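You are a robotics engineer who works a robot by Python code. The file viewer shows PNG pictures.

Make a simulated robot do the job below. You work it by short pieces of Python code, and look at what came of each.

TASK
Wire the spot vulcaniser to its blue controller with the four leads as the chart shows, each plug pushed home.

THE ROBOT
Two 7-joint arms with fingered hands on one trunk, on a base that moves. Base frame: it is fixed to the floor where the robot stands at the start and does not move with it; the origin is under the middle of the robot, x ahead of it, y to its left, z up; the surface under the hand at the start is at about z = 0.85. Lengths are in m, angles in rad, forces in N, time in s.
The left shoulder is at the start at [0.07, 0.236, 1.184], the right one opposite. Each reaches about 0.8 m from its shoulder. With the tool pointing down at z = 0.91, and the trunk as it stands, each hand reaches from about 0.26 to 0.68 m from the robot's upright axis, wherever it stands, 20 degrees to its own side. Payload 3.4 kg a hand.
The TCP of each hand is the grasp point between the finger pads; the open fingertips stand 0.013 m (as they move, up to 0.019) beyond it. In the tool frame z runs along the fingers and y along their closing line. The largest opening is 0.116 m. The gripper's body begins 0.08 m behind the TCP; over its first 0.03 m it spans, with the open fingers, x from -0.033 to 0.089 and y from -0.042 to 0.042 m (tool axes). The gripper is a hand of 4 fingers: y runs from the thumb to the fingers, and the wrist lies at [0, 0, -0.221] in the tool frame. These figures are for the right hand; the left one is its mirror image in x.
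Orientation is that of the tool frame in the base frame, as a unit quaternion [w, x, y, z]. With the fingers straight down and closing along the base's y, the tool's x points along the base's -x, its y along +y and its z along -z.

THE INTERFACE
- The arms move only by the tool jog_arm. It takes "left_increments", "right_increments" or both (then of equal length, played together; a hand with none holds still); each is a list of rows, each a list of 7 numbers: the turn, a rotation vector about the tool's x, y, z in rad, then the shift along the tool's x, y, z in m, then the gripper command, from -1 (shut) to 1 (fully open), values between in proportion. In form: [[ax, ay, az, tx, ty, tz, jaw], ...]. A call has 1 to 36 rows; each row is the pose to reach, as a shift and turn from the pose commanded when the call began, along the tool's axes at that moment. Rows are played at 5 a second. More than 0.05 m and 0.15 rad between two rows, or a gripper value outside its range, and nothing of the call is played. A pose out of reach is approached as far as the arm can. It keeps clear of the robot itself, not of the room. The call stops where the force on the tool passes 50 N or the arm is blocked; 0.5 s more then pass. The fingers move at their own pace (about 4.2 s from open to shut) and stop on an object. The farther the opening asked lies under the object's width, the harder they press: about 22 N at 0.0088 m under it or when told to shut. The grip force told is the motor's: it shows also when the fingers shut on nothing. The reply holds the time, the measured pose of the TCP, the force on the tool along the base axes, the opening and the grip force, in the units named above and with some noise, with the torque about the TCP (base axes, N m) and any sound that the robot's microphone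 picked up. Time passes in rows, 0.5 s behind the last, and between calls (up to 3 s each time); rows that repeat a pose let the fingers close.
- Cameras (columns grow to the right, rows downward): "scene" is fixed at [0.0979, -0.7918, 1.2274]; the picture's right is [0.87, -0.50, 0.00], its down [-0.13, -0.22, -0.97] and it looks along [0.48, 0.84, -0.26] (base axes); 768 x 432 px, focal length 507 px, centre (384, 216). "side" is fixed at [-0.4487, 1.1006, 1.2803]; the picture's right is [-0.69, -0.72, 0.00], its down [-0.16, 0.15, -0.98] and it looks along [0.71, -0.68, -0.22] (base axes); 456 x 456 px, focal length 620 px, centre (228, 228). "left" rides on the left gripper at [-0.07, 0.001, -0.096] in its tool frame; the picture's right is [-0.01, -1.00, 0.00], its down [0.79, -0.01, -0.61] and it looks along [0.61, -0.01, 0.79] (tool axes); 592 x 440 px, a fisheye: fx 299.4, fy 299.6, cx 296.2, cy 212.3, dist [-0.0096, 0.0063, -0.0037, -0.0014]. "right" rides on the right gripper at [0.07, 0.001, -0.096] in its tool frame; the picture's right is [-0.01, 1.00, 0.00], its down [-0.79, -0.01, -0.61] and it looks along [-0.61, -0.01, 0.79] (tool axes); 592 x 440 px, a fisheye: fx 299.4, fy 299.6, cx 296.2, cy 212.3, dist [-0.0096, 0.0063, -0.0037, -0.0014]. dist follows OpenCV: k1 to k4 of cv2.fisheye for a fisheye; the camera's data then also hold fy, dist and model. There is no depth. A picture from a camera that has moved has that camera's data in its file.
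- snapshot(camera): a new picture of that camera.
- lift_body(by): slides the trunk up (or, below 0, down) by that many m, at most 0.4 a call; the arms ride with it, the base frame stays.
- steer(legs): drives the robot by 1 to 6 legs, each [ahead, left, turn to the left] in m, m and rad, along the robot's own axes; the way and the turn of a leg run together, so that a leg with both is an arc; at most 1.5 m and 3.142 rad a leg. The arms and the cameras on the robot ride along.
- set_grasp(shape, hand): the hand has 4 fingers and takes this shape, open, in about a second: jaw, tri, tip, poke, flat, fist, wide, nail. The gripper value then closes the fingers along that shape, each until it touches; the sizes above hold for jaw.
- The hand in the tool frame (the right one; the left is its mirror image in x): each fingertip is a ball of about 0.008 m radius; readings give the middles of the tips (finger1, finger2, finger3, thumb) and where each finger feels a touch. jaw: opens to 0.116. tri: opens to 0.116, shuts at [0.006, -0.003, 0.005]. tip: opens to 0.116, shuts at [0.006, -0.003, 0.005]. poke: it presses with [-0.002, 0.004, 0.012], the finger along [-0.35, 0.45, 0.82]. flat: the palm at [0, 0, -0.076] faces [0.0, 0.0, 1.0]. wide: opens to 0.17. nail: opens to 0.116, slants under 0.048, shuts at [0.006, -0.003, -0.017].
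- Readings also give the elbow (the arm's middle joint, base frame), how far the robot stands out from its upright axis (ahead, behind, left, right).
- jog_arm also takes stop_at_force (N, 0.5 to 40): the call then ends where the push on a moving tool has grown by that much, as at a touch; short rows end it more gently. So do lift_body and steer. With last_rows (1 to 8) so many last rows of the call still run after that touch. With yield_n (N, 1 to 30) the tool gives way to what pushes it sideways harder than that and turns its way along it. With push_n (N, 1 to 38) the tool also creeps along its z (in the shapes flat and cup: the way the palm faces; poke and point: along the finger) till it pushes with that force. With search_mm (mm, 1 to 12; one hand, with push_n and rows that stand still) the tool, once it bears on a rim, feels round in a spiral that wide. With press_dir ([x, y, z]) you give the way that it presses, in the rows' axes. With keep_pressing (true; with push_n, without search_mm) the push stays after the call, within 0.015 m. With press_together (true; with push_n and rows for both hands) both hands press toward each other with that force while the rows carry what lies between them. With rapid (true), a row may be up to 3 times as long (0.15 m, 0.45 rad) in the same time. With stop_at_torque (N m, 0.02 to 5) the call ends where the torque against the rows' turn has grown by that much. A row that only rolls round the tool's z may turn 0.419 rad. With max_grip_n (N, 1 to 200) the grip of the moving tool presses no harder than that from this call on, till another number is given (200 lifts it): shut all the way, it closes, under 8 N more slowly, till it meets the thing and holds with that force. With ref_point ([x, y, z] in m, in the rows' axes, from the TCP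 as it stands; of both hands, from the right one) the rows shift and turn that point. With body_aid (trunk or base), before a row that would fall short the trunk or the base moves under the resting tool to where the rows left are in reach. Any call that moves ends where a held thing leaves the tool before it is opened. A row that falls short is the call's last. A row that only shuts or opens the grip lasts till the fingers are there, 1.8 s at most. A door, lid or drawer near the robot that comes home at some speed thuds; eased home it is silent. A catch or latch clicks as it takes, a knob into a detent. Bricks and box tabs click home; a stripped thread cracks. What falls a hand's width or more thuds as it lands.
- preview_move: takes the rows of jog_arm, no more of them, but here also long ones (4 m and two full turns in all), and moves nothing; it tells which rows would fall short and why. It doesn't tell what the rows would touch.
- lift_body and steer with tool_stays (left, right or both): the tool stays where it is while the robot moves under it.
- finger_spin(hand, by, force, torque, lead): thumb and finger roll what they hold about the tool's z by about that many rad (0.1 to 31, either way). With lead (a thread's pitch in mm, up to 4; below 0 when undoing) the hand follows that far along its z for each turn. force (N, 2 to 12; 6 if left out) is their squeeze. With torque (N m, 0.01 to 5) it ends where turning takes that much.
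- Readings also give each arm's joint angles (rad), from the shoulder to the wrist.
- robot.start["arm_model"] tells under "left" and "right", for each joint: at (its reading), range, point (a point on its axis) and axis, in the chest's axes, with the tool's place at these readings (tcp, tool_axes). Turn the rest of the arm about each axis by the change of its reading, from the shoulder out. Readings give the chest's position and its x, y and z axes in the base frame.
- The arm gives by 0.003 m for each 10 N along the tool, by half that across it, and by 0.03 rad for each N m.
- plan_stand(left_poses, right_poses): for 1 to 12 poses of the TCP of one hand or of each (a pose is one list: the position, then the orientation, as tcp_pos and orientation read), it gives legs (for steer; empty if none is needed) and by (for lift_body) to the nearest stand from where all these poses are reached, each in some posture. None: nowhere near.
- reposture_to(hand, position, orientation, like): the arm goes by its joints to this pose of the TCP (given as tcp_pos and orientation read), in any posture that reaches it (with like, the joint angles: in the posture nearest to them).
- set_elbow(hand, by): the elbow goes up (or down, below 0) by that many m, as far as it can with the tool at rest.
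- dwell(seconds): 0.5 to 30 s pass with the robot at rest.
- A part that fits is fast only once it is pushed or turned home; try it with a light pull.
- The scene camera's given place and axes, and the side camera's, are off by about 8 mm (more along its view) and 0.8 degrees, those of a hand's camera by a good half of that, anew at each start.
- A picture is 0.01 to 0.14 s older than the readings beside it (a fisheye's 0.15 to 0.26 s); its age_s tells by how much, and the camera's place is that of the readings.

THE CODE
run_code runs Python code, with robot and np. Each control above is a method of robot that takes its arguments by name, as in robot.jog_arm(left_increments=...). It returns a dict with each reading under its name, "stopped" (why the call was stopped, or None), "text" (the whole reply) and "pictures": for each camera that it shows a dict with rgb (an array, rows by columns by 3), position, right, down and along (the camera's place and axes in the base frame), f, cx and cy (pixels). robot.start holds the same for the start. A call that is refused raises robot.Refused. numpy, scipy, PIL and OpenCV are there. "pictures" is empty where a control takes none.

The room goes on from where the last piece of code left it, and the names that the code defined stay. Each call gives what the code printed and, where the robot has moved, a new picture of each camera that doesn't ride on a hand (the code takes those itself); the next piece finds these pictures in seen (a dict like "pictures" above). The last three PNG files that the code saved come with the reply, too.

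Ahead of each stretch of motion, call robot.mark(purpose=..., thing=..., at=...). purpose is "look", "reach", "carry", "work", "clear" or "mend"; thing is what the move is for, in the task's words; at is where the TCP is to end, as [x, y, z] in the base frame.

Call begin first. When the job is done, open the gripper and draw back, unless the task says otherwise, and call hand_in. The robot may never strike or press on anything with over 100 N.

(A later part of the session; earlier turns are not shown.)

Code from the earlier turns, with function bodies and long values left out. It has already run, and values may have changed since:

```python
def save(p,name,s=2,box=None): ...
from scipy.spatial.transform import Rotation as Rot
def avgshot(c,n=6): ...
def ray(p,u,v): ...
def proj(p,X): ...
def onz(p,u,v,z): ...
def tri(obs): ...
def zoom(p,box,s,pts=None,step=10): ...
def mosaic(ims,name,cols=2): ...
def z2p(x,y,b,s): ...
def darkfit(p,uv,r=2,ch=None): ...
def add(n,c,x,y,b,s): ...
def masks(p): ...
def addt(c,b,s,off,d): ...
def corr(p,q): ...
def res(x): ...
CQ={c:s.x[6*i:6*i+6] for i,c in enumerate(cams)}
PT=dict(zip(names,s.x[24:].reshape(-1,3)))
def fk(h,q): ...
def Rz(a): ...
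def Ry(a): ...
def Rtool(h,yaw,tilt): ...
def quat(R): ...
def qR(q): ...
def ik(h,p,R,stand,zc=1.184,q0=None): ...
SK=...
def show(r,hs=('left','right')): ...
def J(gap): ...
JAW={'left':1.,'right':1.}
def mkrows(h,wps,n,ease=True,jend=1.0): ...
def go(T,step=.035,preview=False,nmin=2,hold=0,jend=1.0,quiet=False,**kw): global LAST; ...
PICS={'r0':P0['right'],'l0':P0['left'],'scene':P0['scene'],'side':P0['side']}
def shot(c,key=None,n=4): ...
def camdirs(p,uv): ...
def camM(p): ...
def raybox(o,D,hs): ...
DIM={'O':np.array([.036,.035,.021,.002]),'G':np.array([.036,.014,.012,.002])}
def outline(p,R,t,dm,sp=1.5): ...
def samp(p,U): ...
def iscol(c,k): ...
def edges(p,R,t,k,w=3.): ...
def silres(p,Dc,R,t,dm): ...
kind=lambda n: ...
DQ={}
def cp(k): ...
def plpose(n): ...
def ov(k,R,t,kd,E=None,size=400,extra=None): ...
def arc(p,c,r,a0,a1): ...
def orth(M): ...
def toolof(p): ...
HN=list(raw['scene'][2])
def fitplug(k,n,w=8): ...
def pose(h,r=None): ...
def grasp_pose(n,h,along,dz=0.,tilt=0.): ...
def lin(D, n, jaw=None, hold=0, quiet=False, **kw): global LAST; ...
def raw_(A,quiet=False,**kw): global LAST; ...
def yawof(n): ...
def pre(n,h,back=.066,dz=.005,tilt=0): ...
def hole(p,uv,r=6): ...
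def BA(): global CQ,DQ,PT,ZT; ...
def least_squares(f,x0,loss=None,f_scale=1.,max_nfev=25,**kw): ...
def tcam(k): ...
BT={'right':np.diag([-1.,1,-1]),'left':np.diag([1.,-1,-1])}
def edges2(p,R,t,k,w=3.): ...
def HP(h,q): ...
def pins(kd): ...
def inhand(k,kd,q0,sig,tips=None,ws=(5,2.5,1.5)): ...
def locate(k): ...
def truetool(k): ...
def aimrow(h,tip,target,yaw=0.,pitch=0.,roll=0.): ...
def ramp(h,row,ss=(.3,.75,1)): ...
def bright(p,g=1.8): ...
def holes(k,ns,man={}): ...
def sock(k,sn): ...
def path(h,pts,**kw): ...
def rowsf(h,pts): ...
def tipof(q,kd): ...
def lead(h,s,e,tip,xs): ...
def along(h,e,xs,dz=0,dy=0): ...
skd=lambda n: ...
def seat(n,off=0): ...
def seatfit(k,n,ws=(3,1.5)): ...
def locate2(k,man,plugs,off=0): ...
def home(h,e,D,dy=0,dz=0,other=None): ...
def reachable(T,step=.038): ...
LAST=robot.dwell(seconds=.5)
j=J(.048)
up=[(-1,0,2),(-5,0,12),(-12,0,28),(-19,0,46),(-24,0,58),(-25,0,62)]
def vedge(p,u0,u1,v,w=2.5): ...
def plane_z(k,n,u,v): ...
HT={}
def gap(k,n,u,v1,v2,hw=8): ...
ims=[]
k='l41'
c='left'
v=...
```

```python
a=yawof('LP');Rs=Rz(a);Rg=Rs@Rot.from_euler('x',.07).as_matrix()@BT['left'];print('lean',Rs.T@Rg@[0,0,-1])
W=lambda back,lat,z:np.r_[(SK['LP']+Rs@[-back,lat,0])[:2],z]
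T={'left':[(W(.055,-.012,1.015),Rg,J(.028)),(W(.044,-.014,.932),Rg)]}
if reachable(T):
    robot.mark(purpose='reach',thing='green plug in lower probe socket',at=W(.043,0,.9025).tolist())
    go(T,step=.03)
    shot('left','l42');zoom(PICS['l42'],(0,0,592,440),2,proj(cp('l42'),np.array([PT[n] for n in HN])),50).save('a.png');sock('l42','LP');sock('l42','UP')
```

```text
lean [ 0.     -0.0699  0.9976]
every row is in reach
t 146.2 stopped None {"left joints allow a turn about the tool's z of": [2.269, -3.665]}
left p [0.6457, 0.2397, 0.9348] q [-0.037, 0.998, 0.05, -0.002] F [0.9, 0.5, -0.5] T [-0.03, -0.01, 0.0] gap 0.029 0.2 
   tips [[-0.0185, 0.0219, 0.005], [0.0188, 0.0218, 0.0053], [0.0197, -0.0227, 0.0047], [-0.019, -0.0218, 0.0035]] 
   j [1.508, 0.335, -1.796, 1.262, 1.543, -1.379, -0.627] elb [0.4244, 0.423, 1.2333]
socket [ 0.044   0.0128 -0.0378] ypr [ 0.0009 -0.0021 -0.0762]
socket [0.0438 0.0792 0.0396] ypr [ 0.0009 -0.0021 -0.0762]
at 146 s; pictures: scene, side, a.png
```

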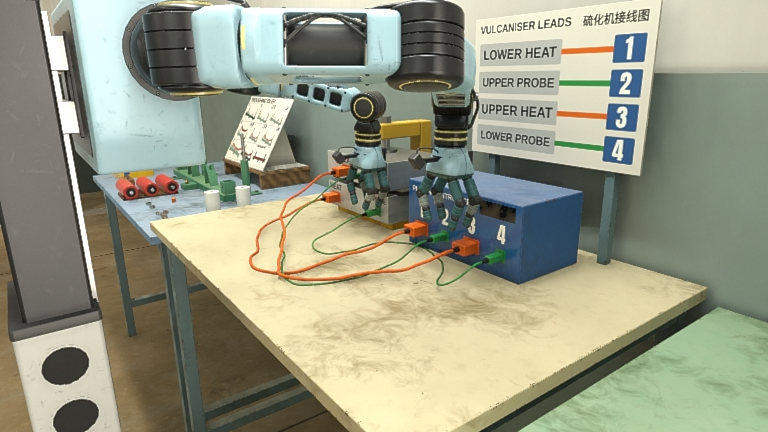

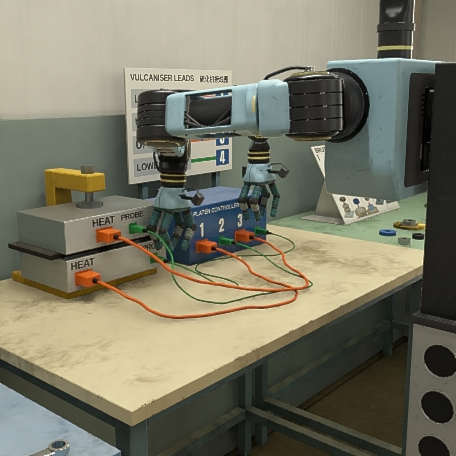

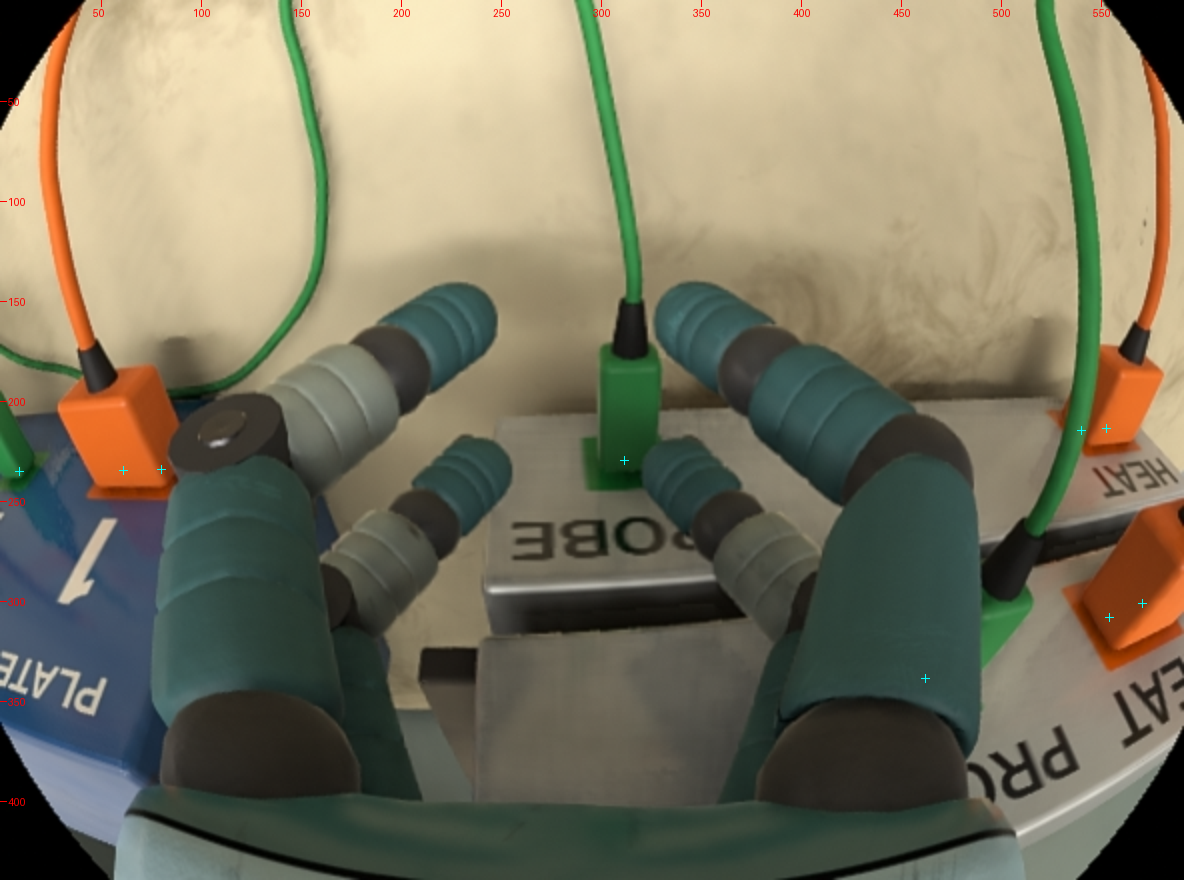

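```python
def locate3(k,plugs):
    c=PICS[k]['cam'];DQ.pop(k,None);v=np.zeros(6)
    for w in (5,1.5):
        DC={n:camdirs(PICS[k],edges(cp(k),*seat(n,o),skd(n),w)) for n,o in plugs.items()}
        v=least_squares(lambda v:np.concatenate([v/np.array([.0012]*3+[.002]*3)]+[(silres(corr(PICS[k],CQ[c]+v),D,*seat(n,plugs[n]),DIM[skd(n)])+.1)/.8 for n,D in DC.items() if len(D)]),v,loss='soft_l1').x;DQ[k]=v
    print(k,v)
def gapauto(k,n,hw=5):
    p=cp(k);R,t=seat(n,.0005);u1,v1=proj(p,t+R@[.0171,0,.0061]);u2,v2=proj(p,SK[n]+[0,0,HT[n]]);gap(k,n,(u1+u2)/2,v1,v2,hw)
locate3('l42',{'LP':.001,'C1':0,'UH':0});gapauto('l42','LP');s,e=sock('l42','LP')
t,R=truetool('l42');rel=lambda P:BT['left']@R.T@(P-t)*1000
pts=[rel(W(.0435,lat,z)) for lat,z in [(-.013,.928),(-.009,.922),(-.004,.917),(-.001,.911),(0,.906),(-.0003,.902)]];print(np.array(pts))
r=raw_({'left':rowsf('left',pts)},stop_at_force=4)
shot('left','l43');locate3('l43',{'LP':.001,'C1':0});gapauto('l43','LP');s,e=sock('l43','LP')
q,im=inhand('l43','G',np.r_[s-[.019,0,0],e],[.002,.002,.001,.05,.02,.03]);im.save('b.png')
save(PICS['l43'],'a.png',2)
```

```text
l42 [-0.0001 -0.0002 -0.0003  0.0005 -0.0029 -0.0017]
l42 LP px 9.3 gap mm 0.72
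socket [ 0.0443  0.0134 -0.0378] ypr [ 0.0013 -0.0025 -0.0728]
[[  0.749    2.6271  -6.7455]
 [  0.7604   6.1803 -13.0205]
 [  0.768   10.8035 -18.3707]
 [  0.7805  13.3594 -24.573 ]
 [  0.7924  13.9932 -29.6324]
 [  0.8032  13.4032 -33.6   ]]
t 148.4 stopped None {"left joints allow a turn about the tool's z of": [2.269, -3.665]}
left p [0.6448, 0.2574, 0.9018] q [-0.037, 0.998, 0.05, -0.002] F [0.3, 0.2, 0.0] T [0.02, 0.02, 0.01] gap 0.029 0.1 
   tips [[-0.0185, 0.0219, 0.005], [0.0188, 0.0218, 0.0053], [0.0197, -0.0227, 0.0047], [-0.019, -0.0218, 0.0035]] 
   j [1.447, 0.36, -1.813, 1.239, 1.503, -1.321, -0.656] elb [0.42, 0.4265, 1.2151]
l43 [-0.0002  0.0004 -0.0011  0.0001  0.001  -0.0022]
l43 LP px 11.5 gap mm 0.56
socket [ 0.0438 -0.0015 -0.0026] ypr [-0.0011 -0.0019 -0.0752]
l43 q [ 0.0254 -0.0013 -0.0028  0.0223 -0.0146 -0.0527] sd [0.0003 0.0001 0.0003 0.0042 0.0123 0.014 ] rms 0.89 tip [ 0.0554 -0.0006 -0.0023]
at 148 s; pictures: scene, side, b.png, a.png
```

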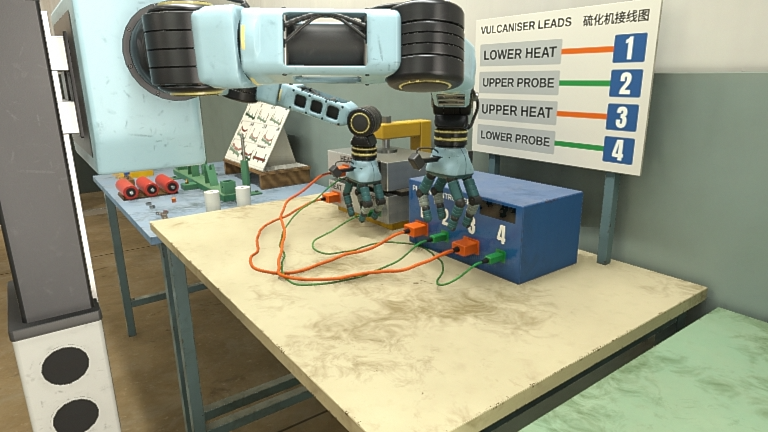

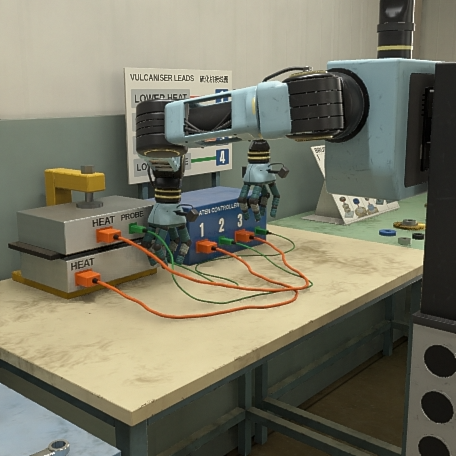

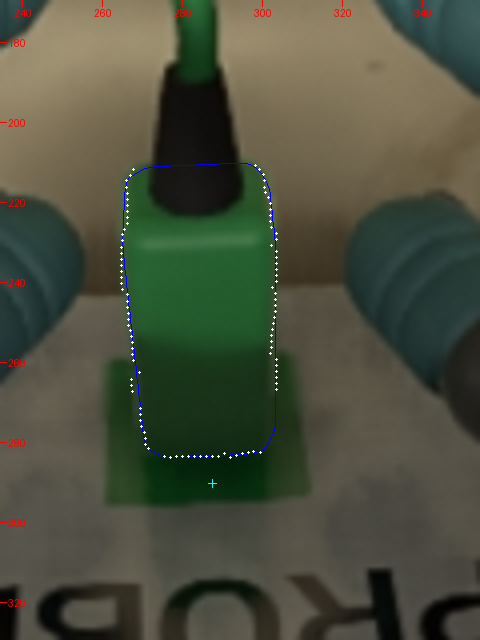

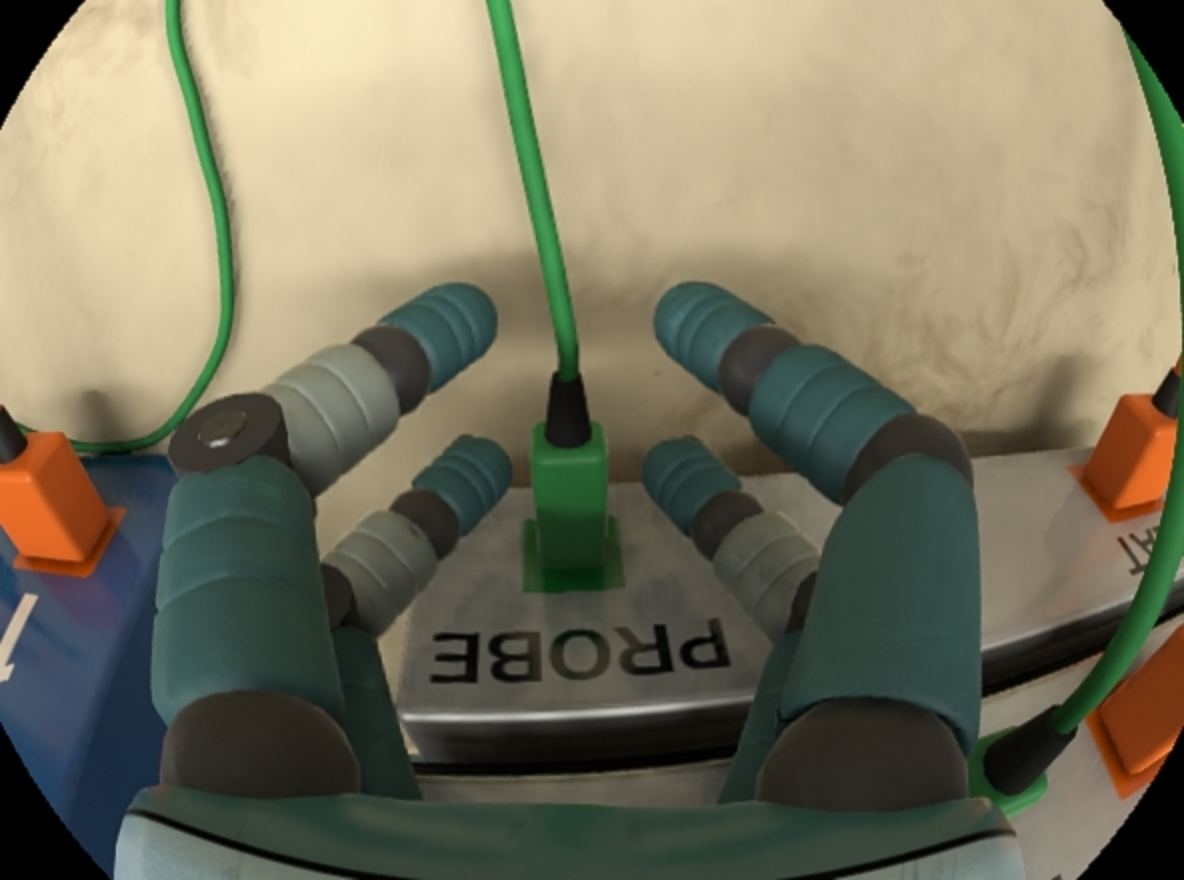

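```python
robot.mark(purpose='work',thing='green plug into lower probe socket',at=W(.042,0,.9025).tolist())
r=raw_({'left':rowsf('left',[(.5,-1.4,1.5,J(.006))]*5)})
if r['left_touch'][1] and r['left_touch'][2]:
    JAW['left']=-1
    r=raw_({'left':rowsf('left',[(x,0,0) for x in [1,3,5,7,9,9,9]])},stop_at_force=24)
    shot('left','l44');locate3('l44',{'LP':0,'C1':0});gapauto('l44','LP')
    mosaic([zoom(bright(PICS[k],2),(245,200,330,310),7) for k in ['l43','l44']],'a.png')
```

```text
t 149.8 stopped None {'left_mean force': [-0.14, 0.46, -0.13], 'left_touch': [None, [0.0189, 0.0084, 0.0045], [0.0191, -0.0084, 0.0039], None], 'right_mean force': [-0.18, 0.02, 0.14], "left joints allow a turn about the tool's z of": [2.269, -3.665]}
left p [0.6447, 0.2557, 0.9016] q [-0.037, 0.998, 0.05, -0.002] F [-0.6, 1.1, -0.2] T [-0.02, -0.04, 0.03] gap 0.0106 12.0 
   tips [[-0.0187, 0.0066, 0.0028], [0.0186, 0.0124, 0.0035], [0.0187, -0.0138, 0.0048], [-0.0187, -0.0108, 0.0026]] 
   j [1.449, 0.356, -1.812, 1.239, 1.503, -1.325, -0.653] elb [0.4206, 0.4262, 1.2168]
t 151.4 stopped None {'left_mean force': [-16.8, 1.36, 1.71], 'left_touch': [None, [0.0186, 0.0075, 0.0037], [0.0186, -0.0094, 0.0036], None], 'right_mean force': [0.08, -0.02, 0.31], "left joints allow a turn about the tool's z of": [2.269, -3.665]}
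left p [0.6462, 0.2544, 0.9019] q [-0.037, 0.998, 0.052, -0.004] F [-18.5, 2.2, 1.7] T [0.02, 0.04, 0.14] gap 0.0105 22.0 
   tips [[-0.0187, 0.0066, 0.0028], [0.0185, 0.0118, 0.0046], [0.019, -0.0132, 0.005], [-0.0187, -0.0108, 0.0026]] 
   j [1.436, 0.332, -1.805, 1.187, 1.511, -1.326, -0.681] elb [0.4183, 0.419, 1.2141]
l44 [-0.0002 -0.0002 -0.0008  0.0003  0.0004 -0.0022]
l44 LP px 10.9 gap mm 0.02
at 151 s; pictures: scene, side, a.png
```

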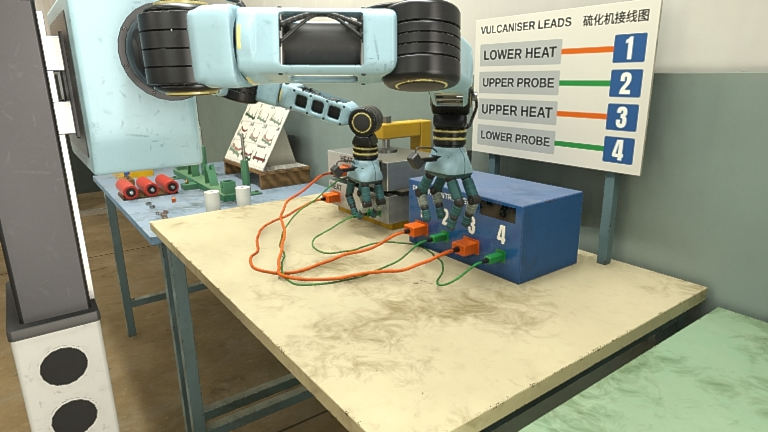

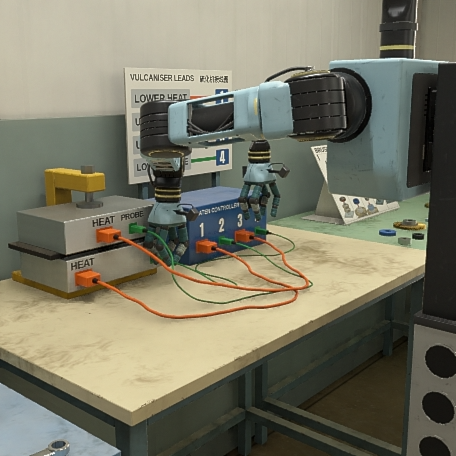

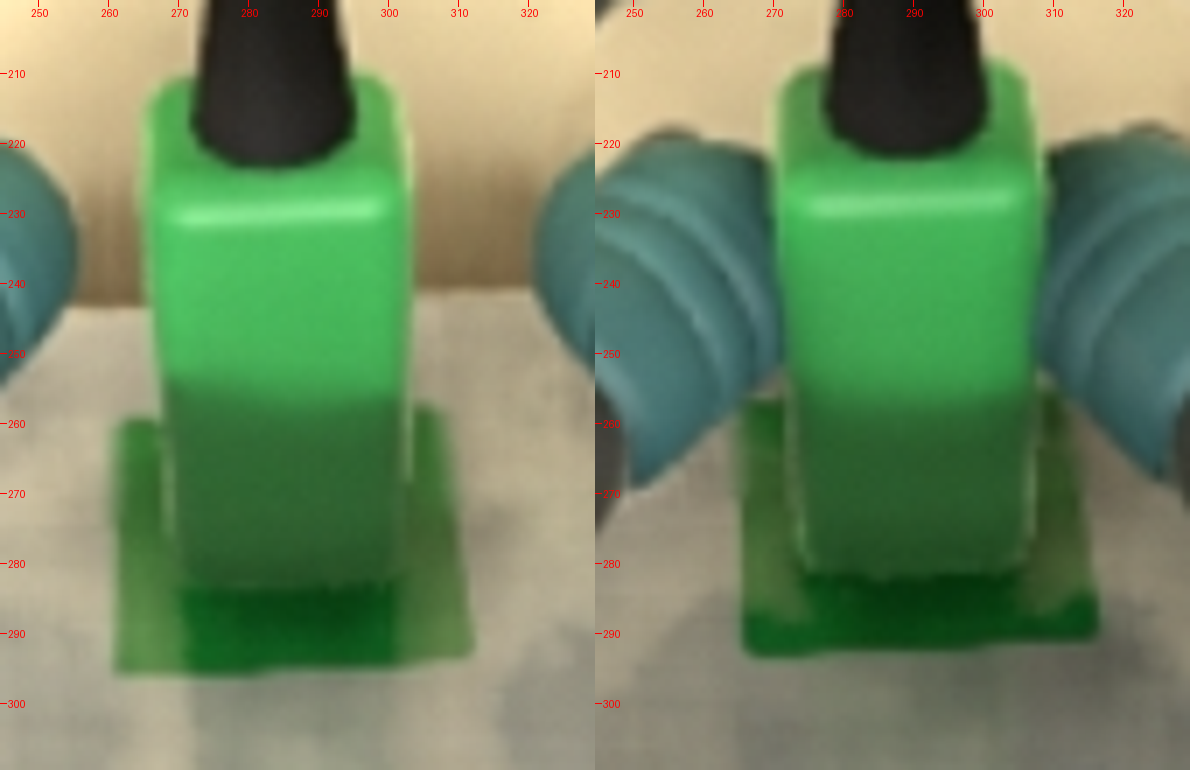

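```python
robot.mark(purpose='clear',thing='vulcaniser and controller',at=[0.54,0.27,1.07])
j=J(.028)
r=raw_({'left':rowsf('left',[(-4,0,0),(-8,0,0),(-8,0,0)]+[(-8,0,0,j)]*4)})
if r['left_finger_gap']>.024:
    t,R=pose('left');b=t-W(.043,0,.902)
    r=go({'left':[(W(.045,-.001,.911)+b,Rg),(W(.047,-.005,.918)+b,Rg),(W(.05,-.015,.929)+b,Rg),(W(.058,-.022,.96)+b,Rg)]},step=.012,quiet=True)
    shot('left','l45')
    go({'left':[((0.59,0.23,1.02),Rtool('left',.1,0),J(.06)),((0.54,0.27,1.07),Rtool('left',.1,0),1)],'right':[((0.56,-0.10,1.07),Rtool('right',.1,0),1)]},step=.022,jend=.5)
    shot('left','l46');shot('right','r46');shot('scene','s46');shot('side','d46')
    locate3('l45',{'LP':0,'C1':0,'UH':0});gapauto('l45','LP')
    mosaic([zoom(PICS[k],(0,0,592,440),1.7,None,50) for k in ['r46','l46']],'a.png',1)
    mosaic([zoom(PICS['s46'],(235,135,535,300),4.5,None,50),zoom(PICS['d46'],(50,185,330,330),4.8,None,50)],'b.png',1)
```

```text
t 153.5 stopped None {'left_mean force': [-1.51, 0.62, 0.25], 'right_mean force': [-0.27, -0.02, 0.04], "left joints allow a turn about the tool's z of": [2.269, -3.665]}
left p [0.6462, 0.253, 0.9022] q [-0.036, 0.998, 0.052, -0.001] F [-1.0, -0.2, 0.1] T [0.03, -0.01, -0.02] gap 0.0293 0.0 
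   tips [[-0.0196, 0.0234, 0.0053], [0.0193, 0.0222, 0.0055], [0.0187, -0.0218, 0.0048], [-0.0189, -0.0231, 0.0051]] 
   j [1.461, 0.349, -1.833, 1.232, 1.522, -1.307, -0.656] elb [0.4258, 0.4261, 1.2206]
t 158.2 stopped None {"left joints allow a turn about the tool's z of": [2.443, -3.491], "right joints allow a turn about the tool's z of": [3.665, -2.269]}
left p [0.5406, 0.2716, 1.0711] q [-0.001, 0.999, 0.051, 0.002] F [-0.9, -0.2, -0.3] T [-0.01, -0.02, 0.02] gap 0.1157 0.0 
   tips [[-0.0183, 0.0661, 0.0053], [0.0185, 0.0659, 0.0051], [0.0187, -0.066, 0.004], [-0.0179, -0.0663, 0.0049]] 
   j [1.765, 0.766, -1.67, 1.922, 1.709, -1.555, -0.421] elb [0.3603, 0.5195, 1.2922]
right p [0.5609, -0.1007, 1.0709] q [-0.003, -0.051, 0.999, 0.001] F [0.2, 0.4, -0.3] T [-0.01, 0.01, 0.01] gap 0.1147 0.0 
   tips [[0.0182, 0.067, 0.0052], [-0.0187, 0.0671, 0.0049], [-0.0188, -0.0658, 0.0061], [0.0194, -0.0656, 0.0042]] 
   j [1.792, 1.082, -1.696, 2.046, 1.698, -1.585, -0.614] elb [0.3848, -0.3494, 1.2849]
l45 [-0.0003 -0.0015  0.0013 -0.0002  0.0018 -0.0011]
l45 LP px 6.9 gap mm -0.13
at 158 s; pictures: scene, side, a.png, b.png
```

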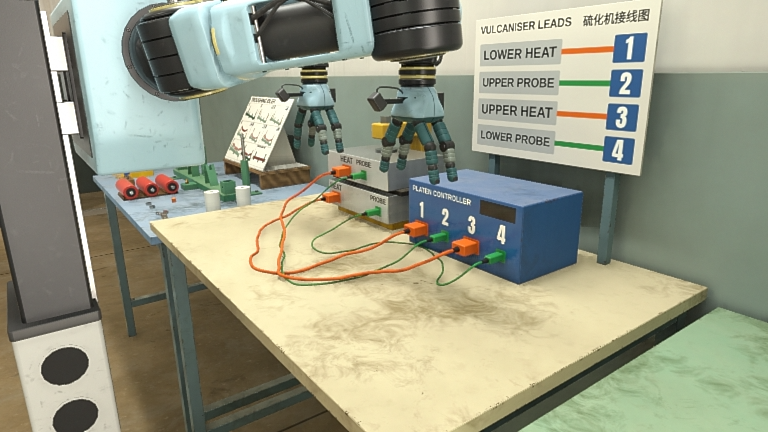

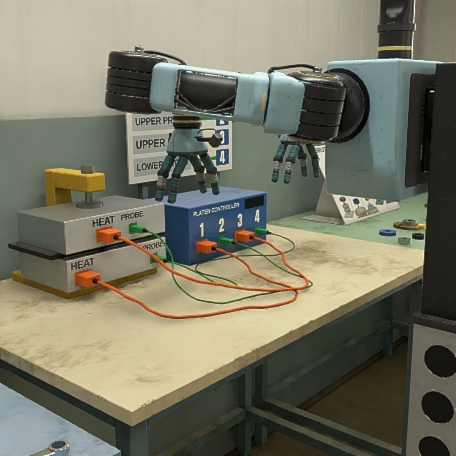

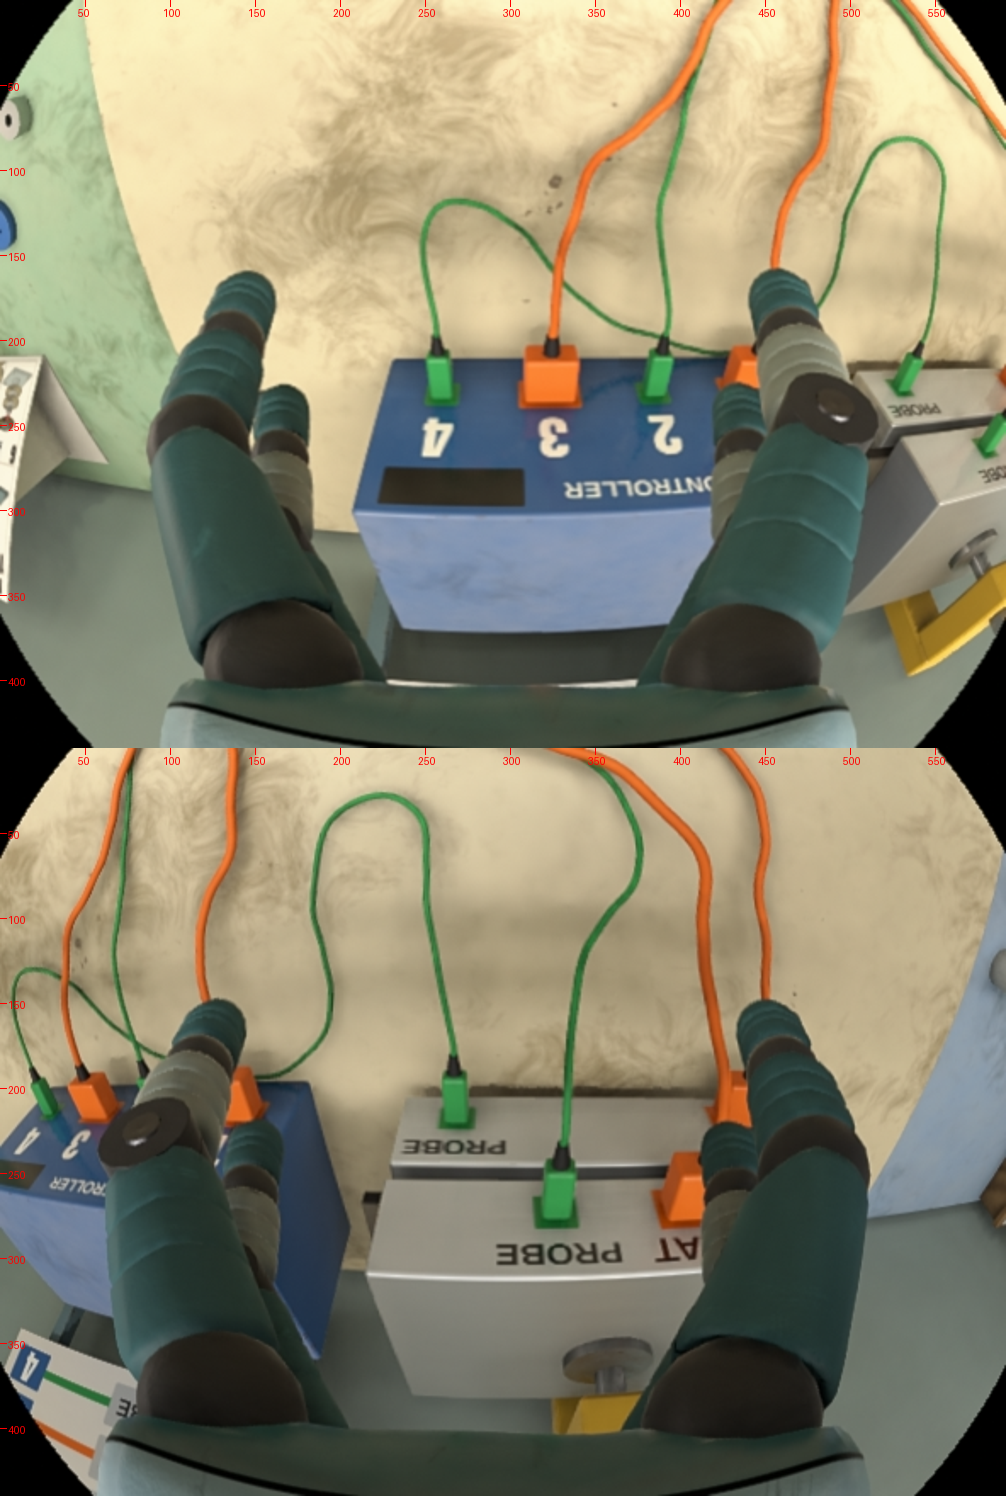

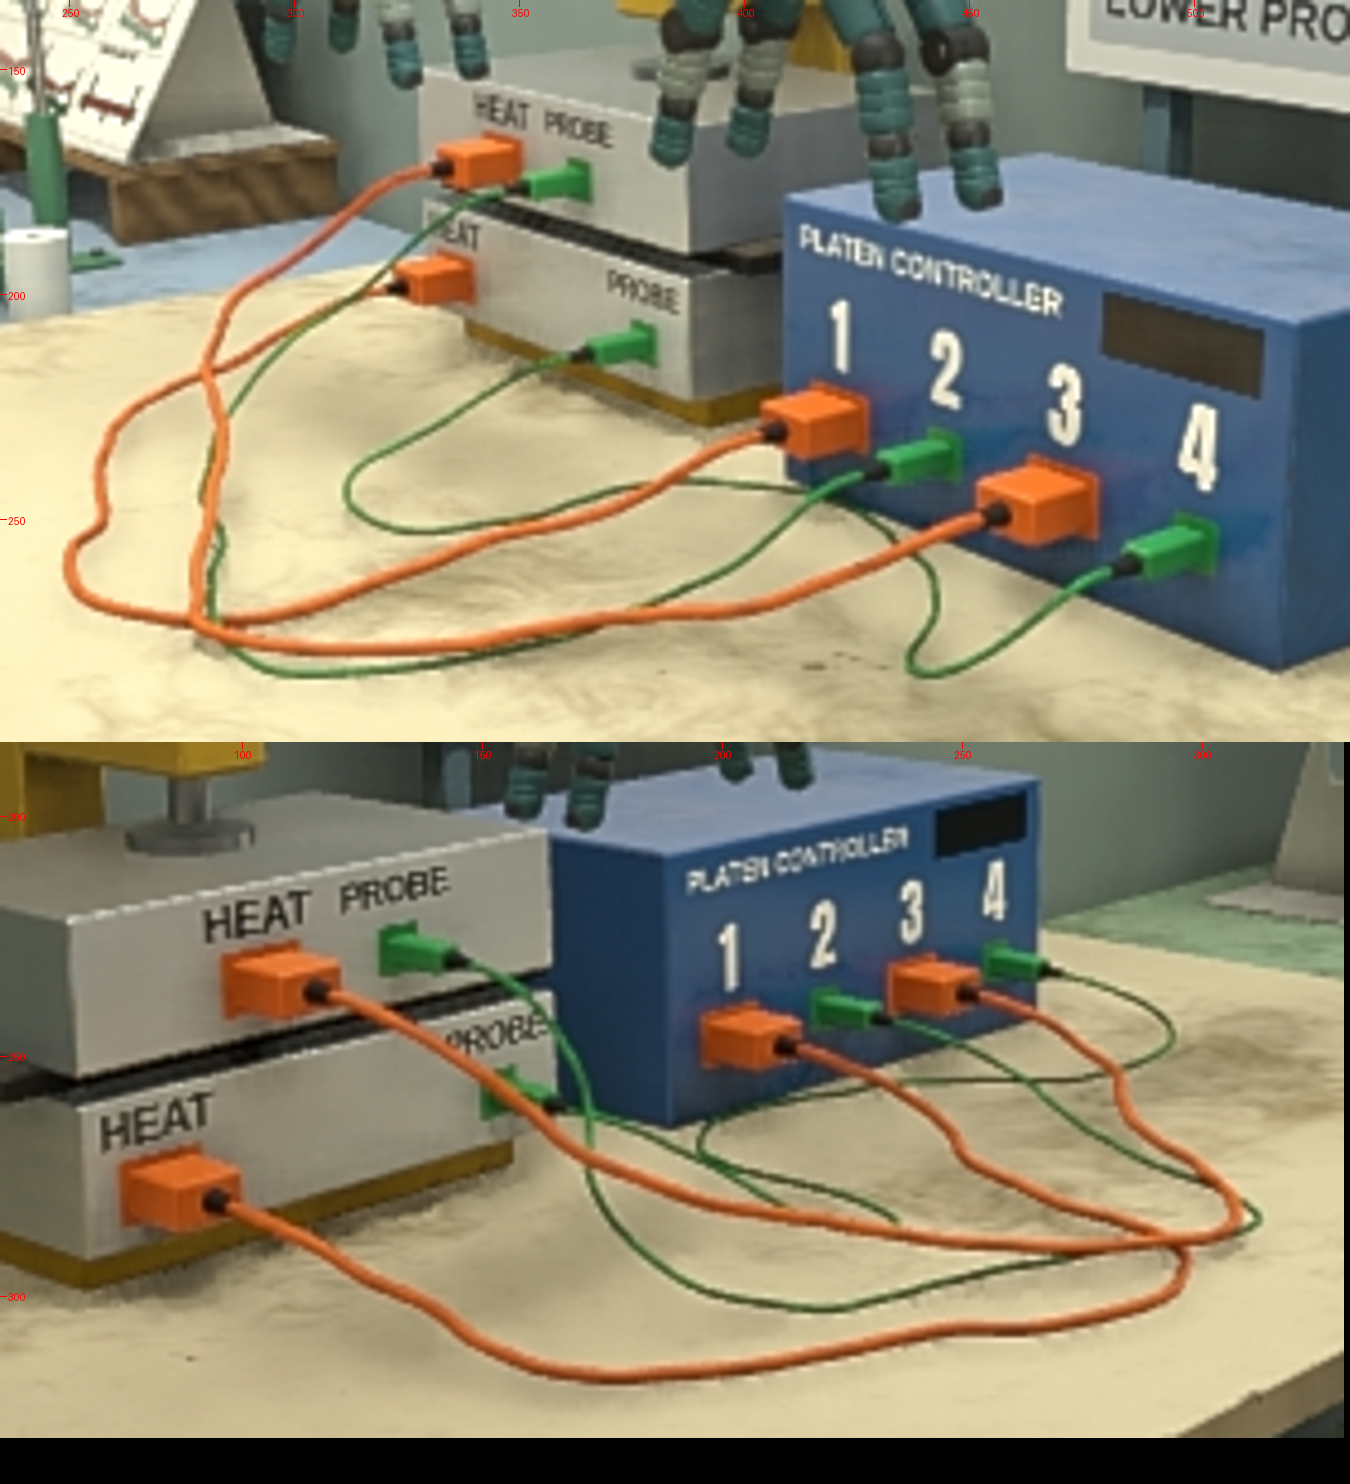

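Request:
hand_in()

```text
Handed in.
```

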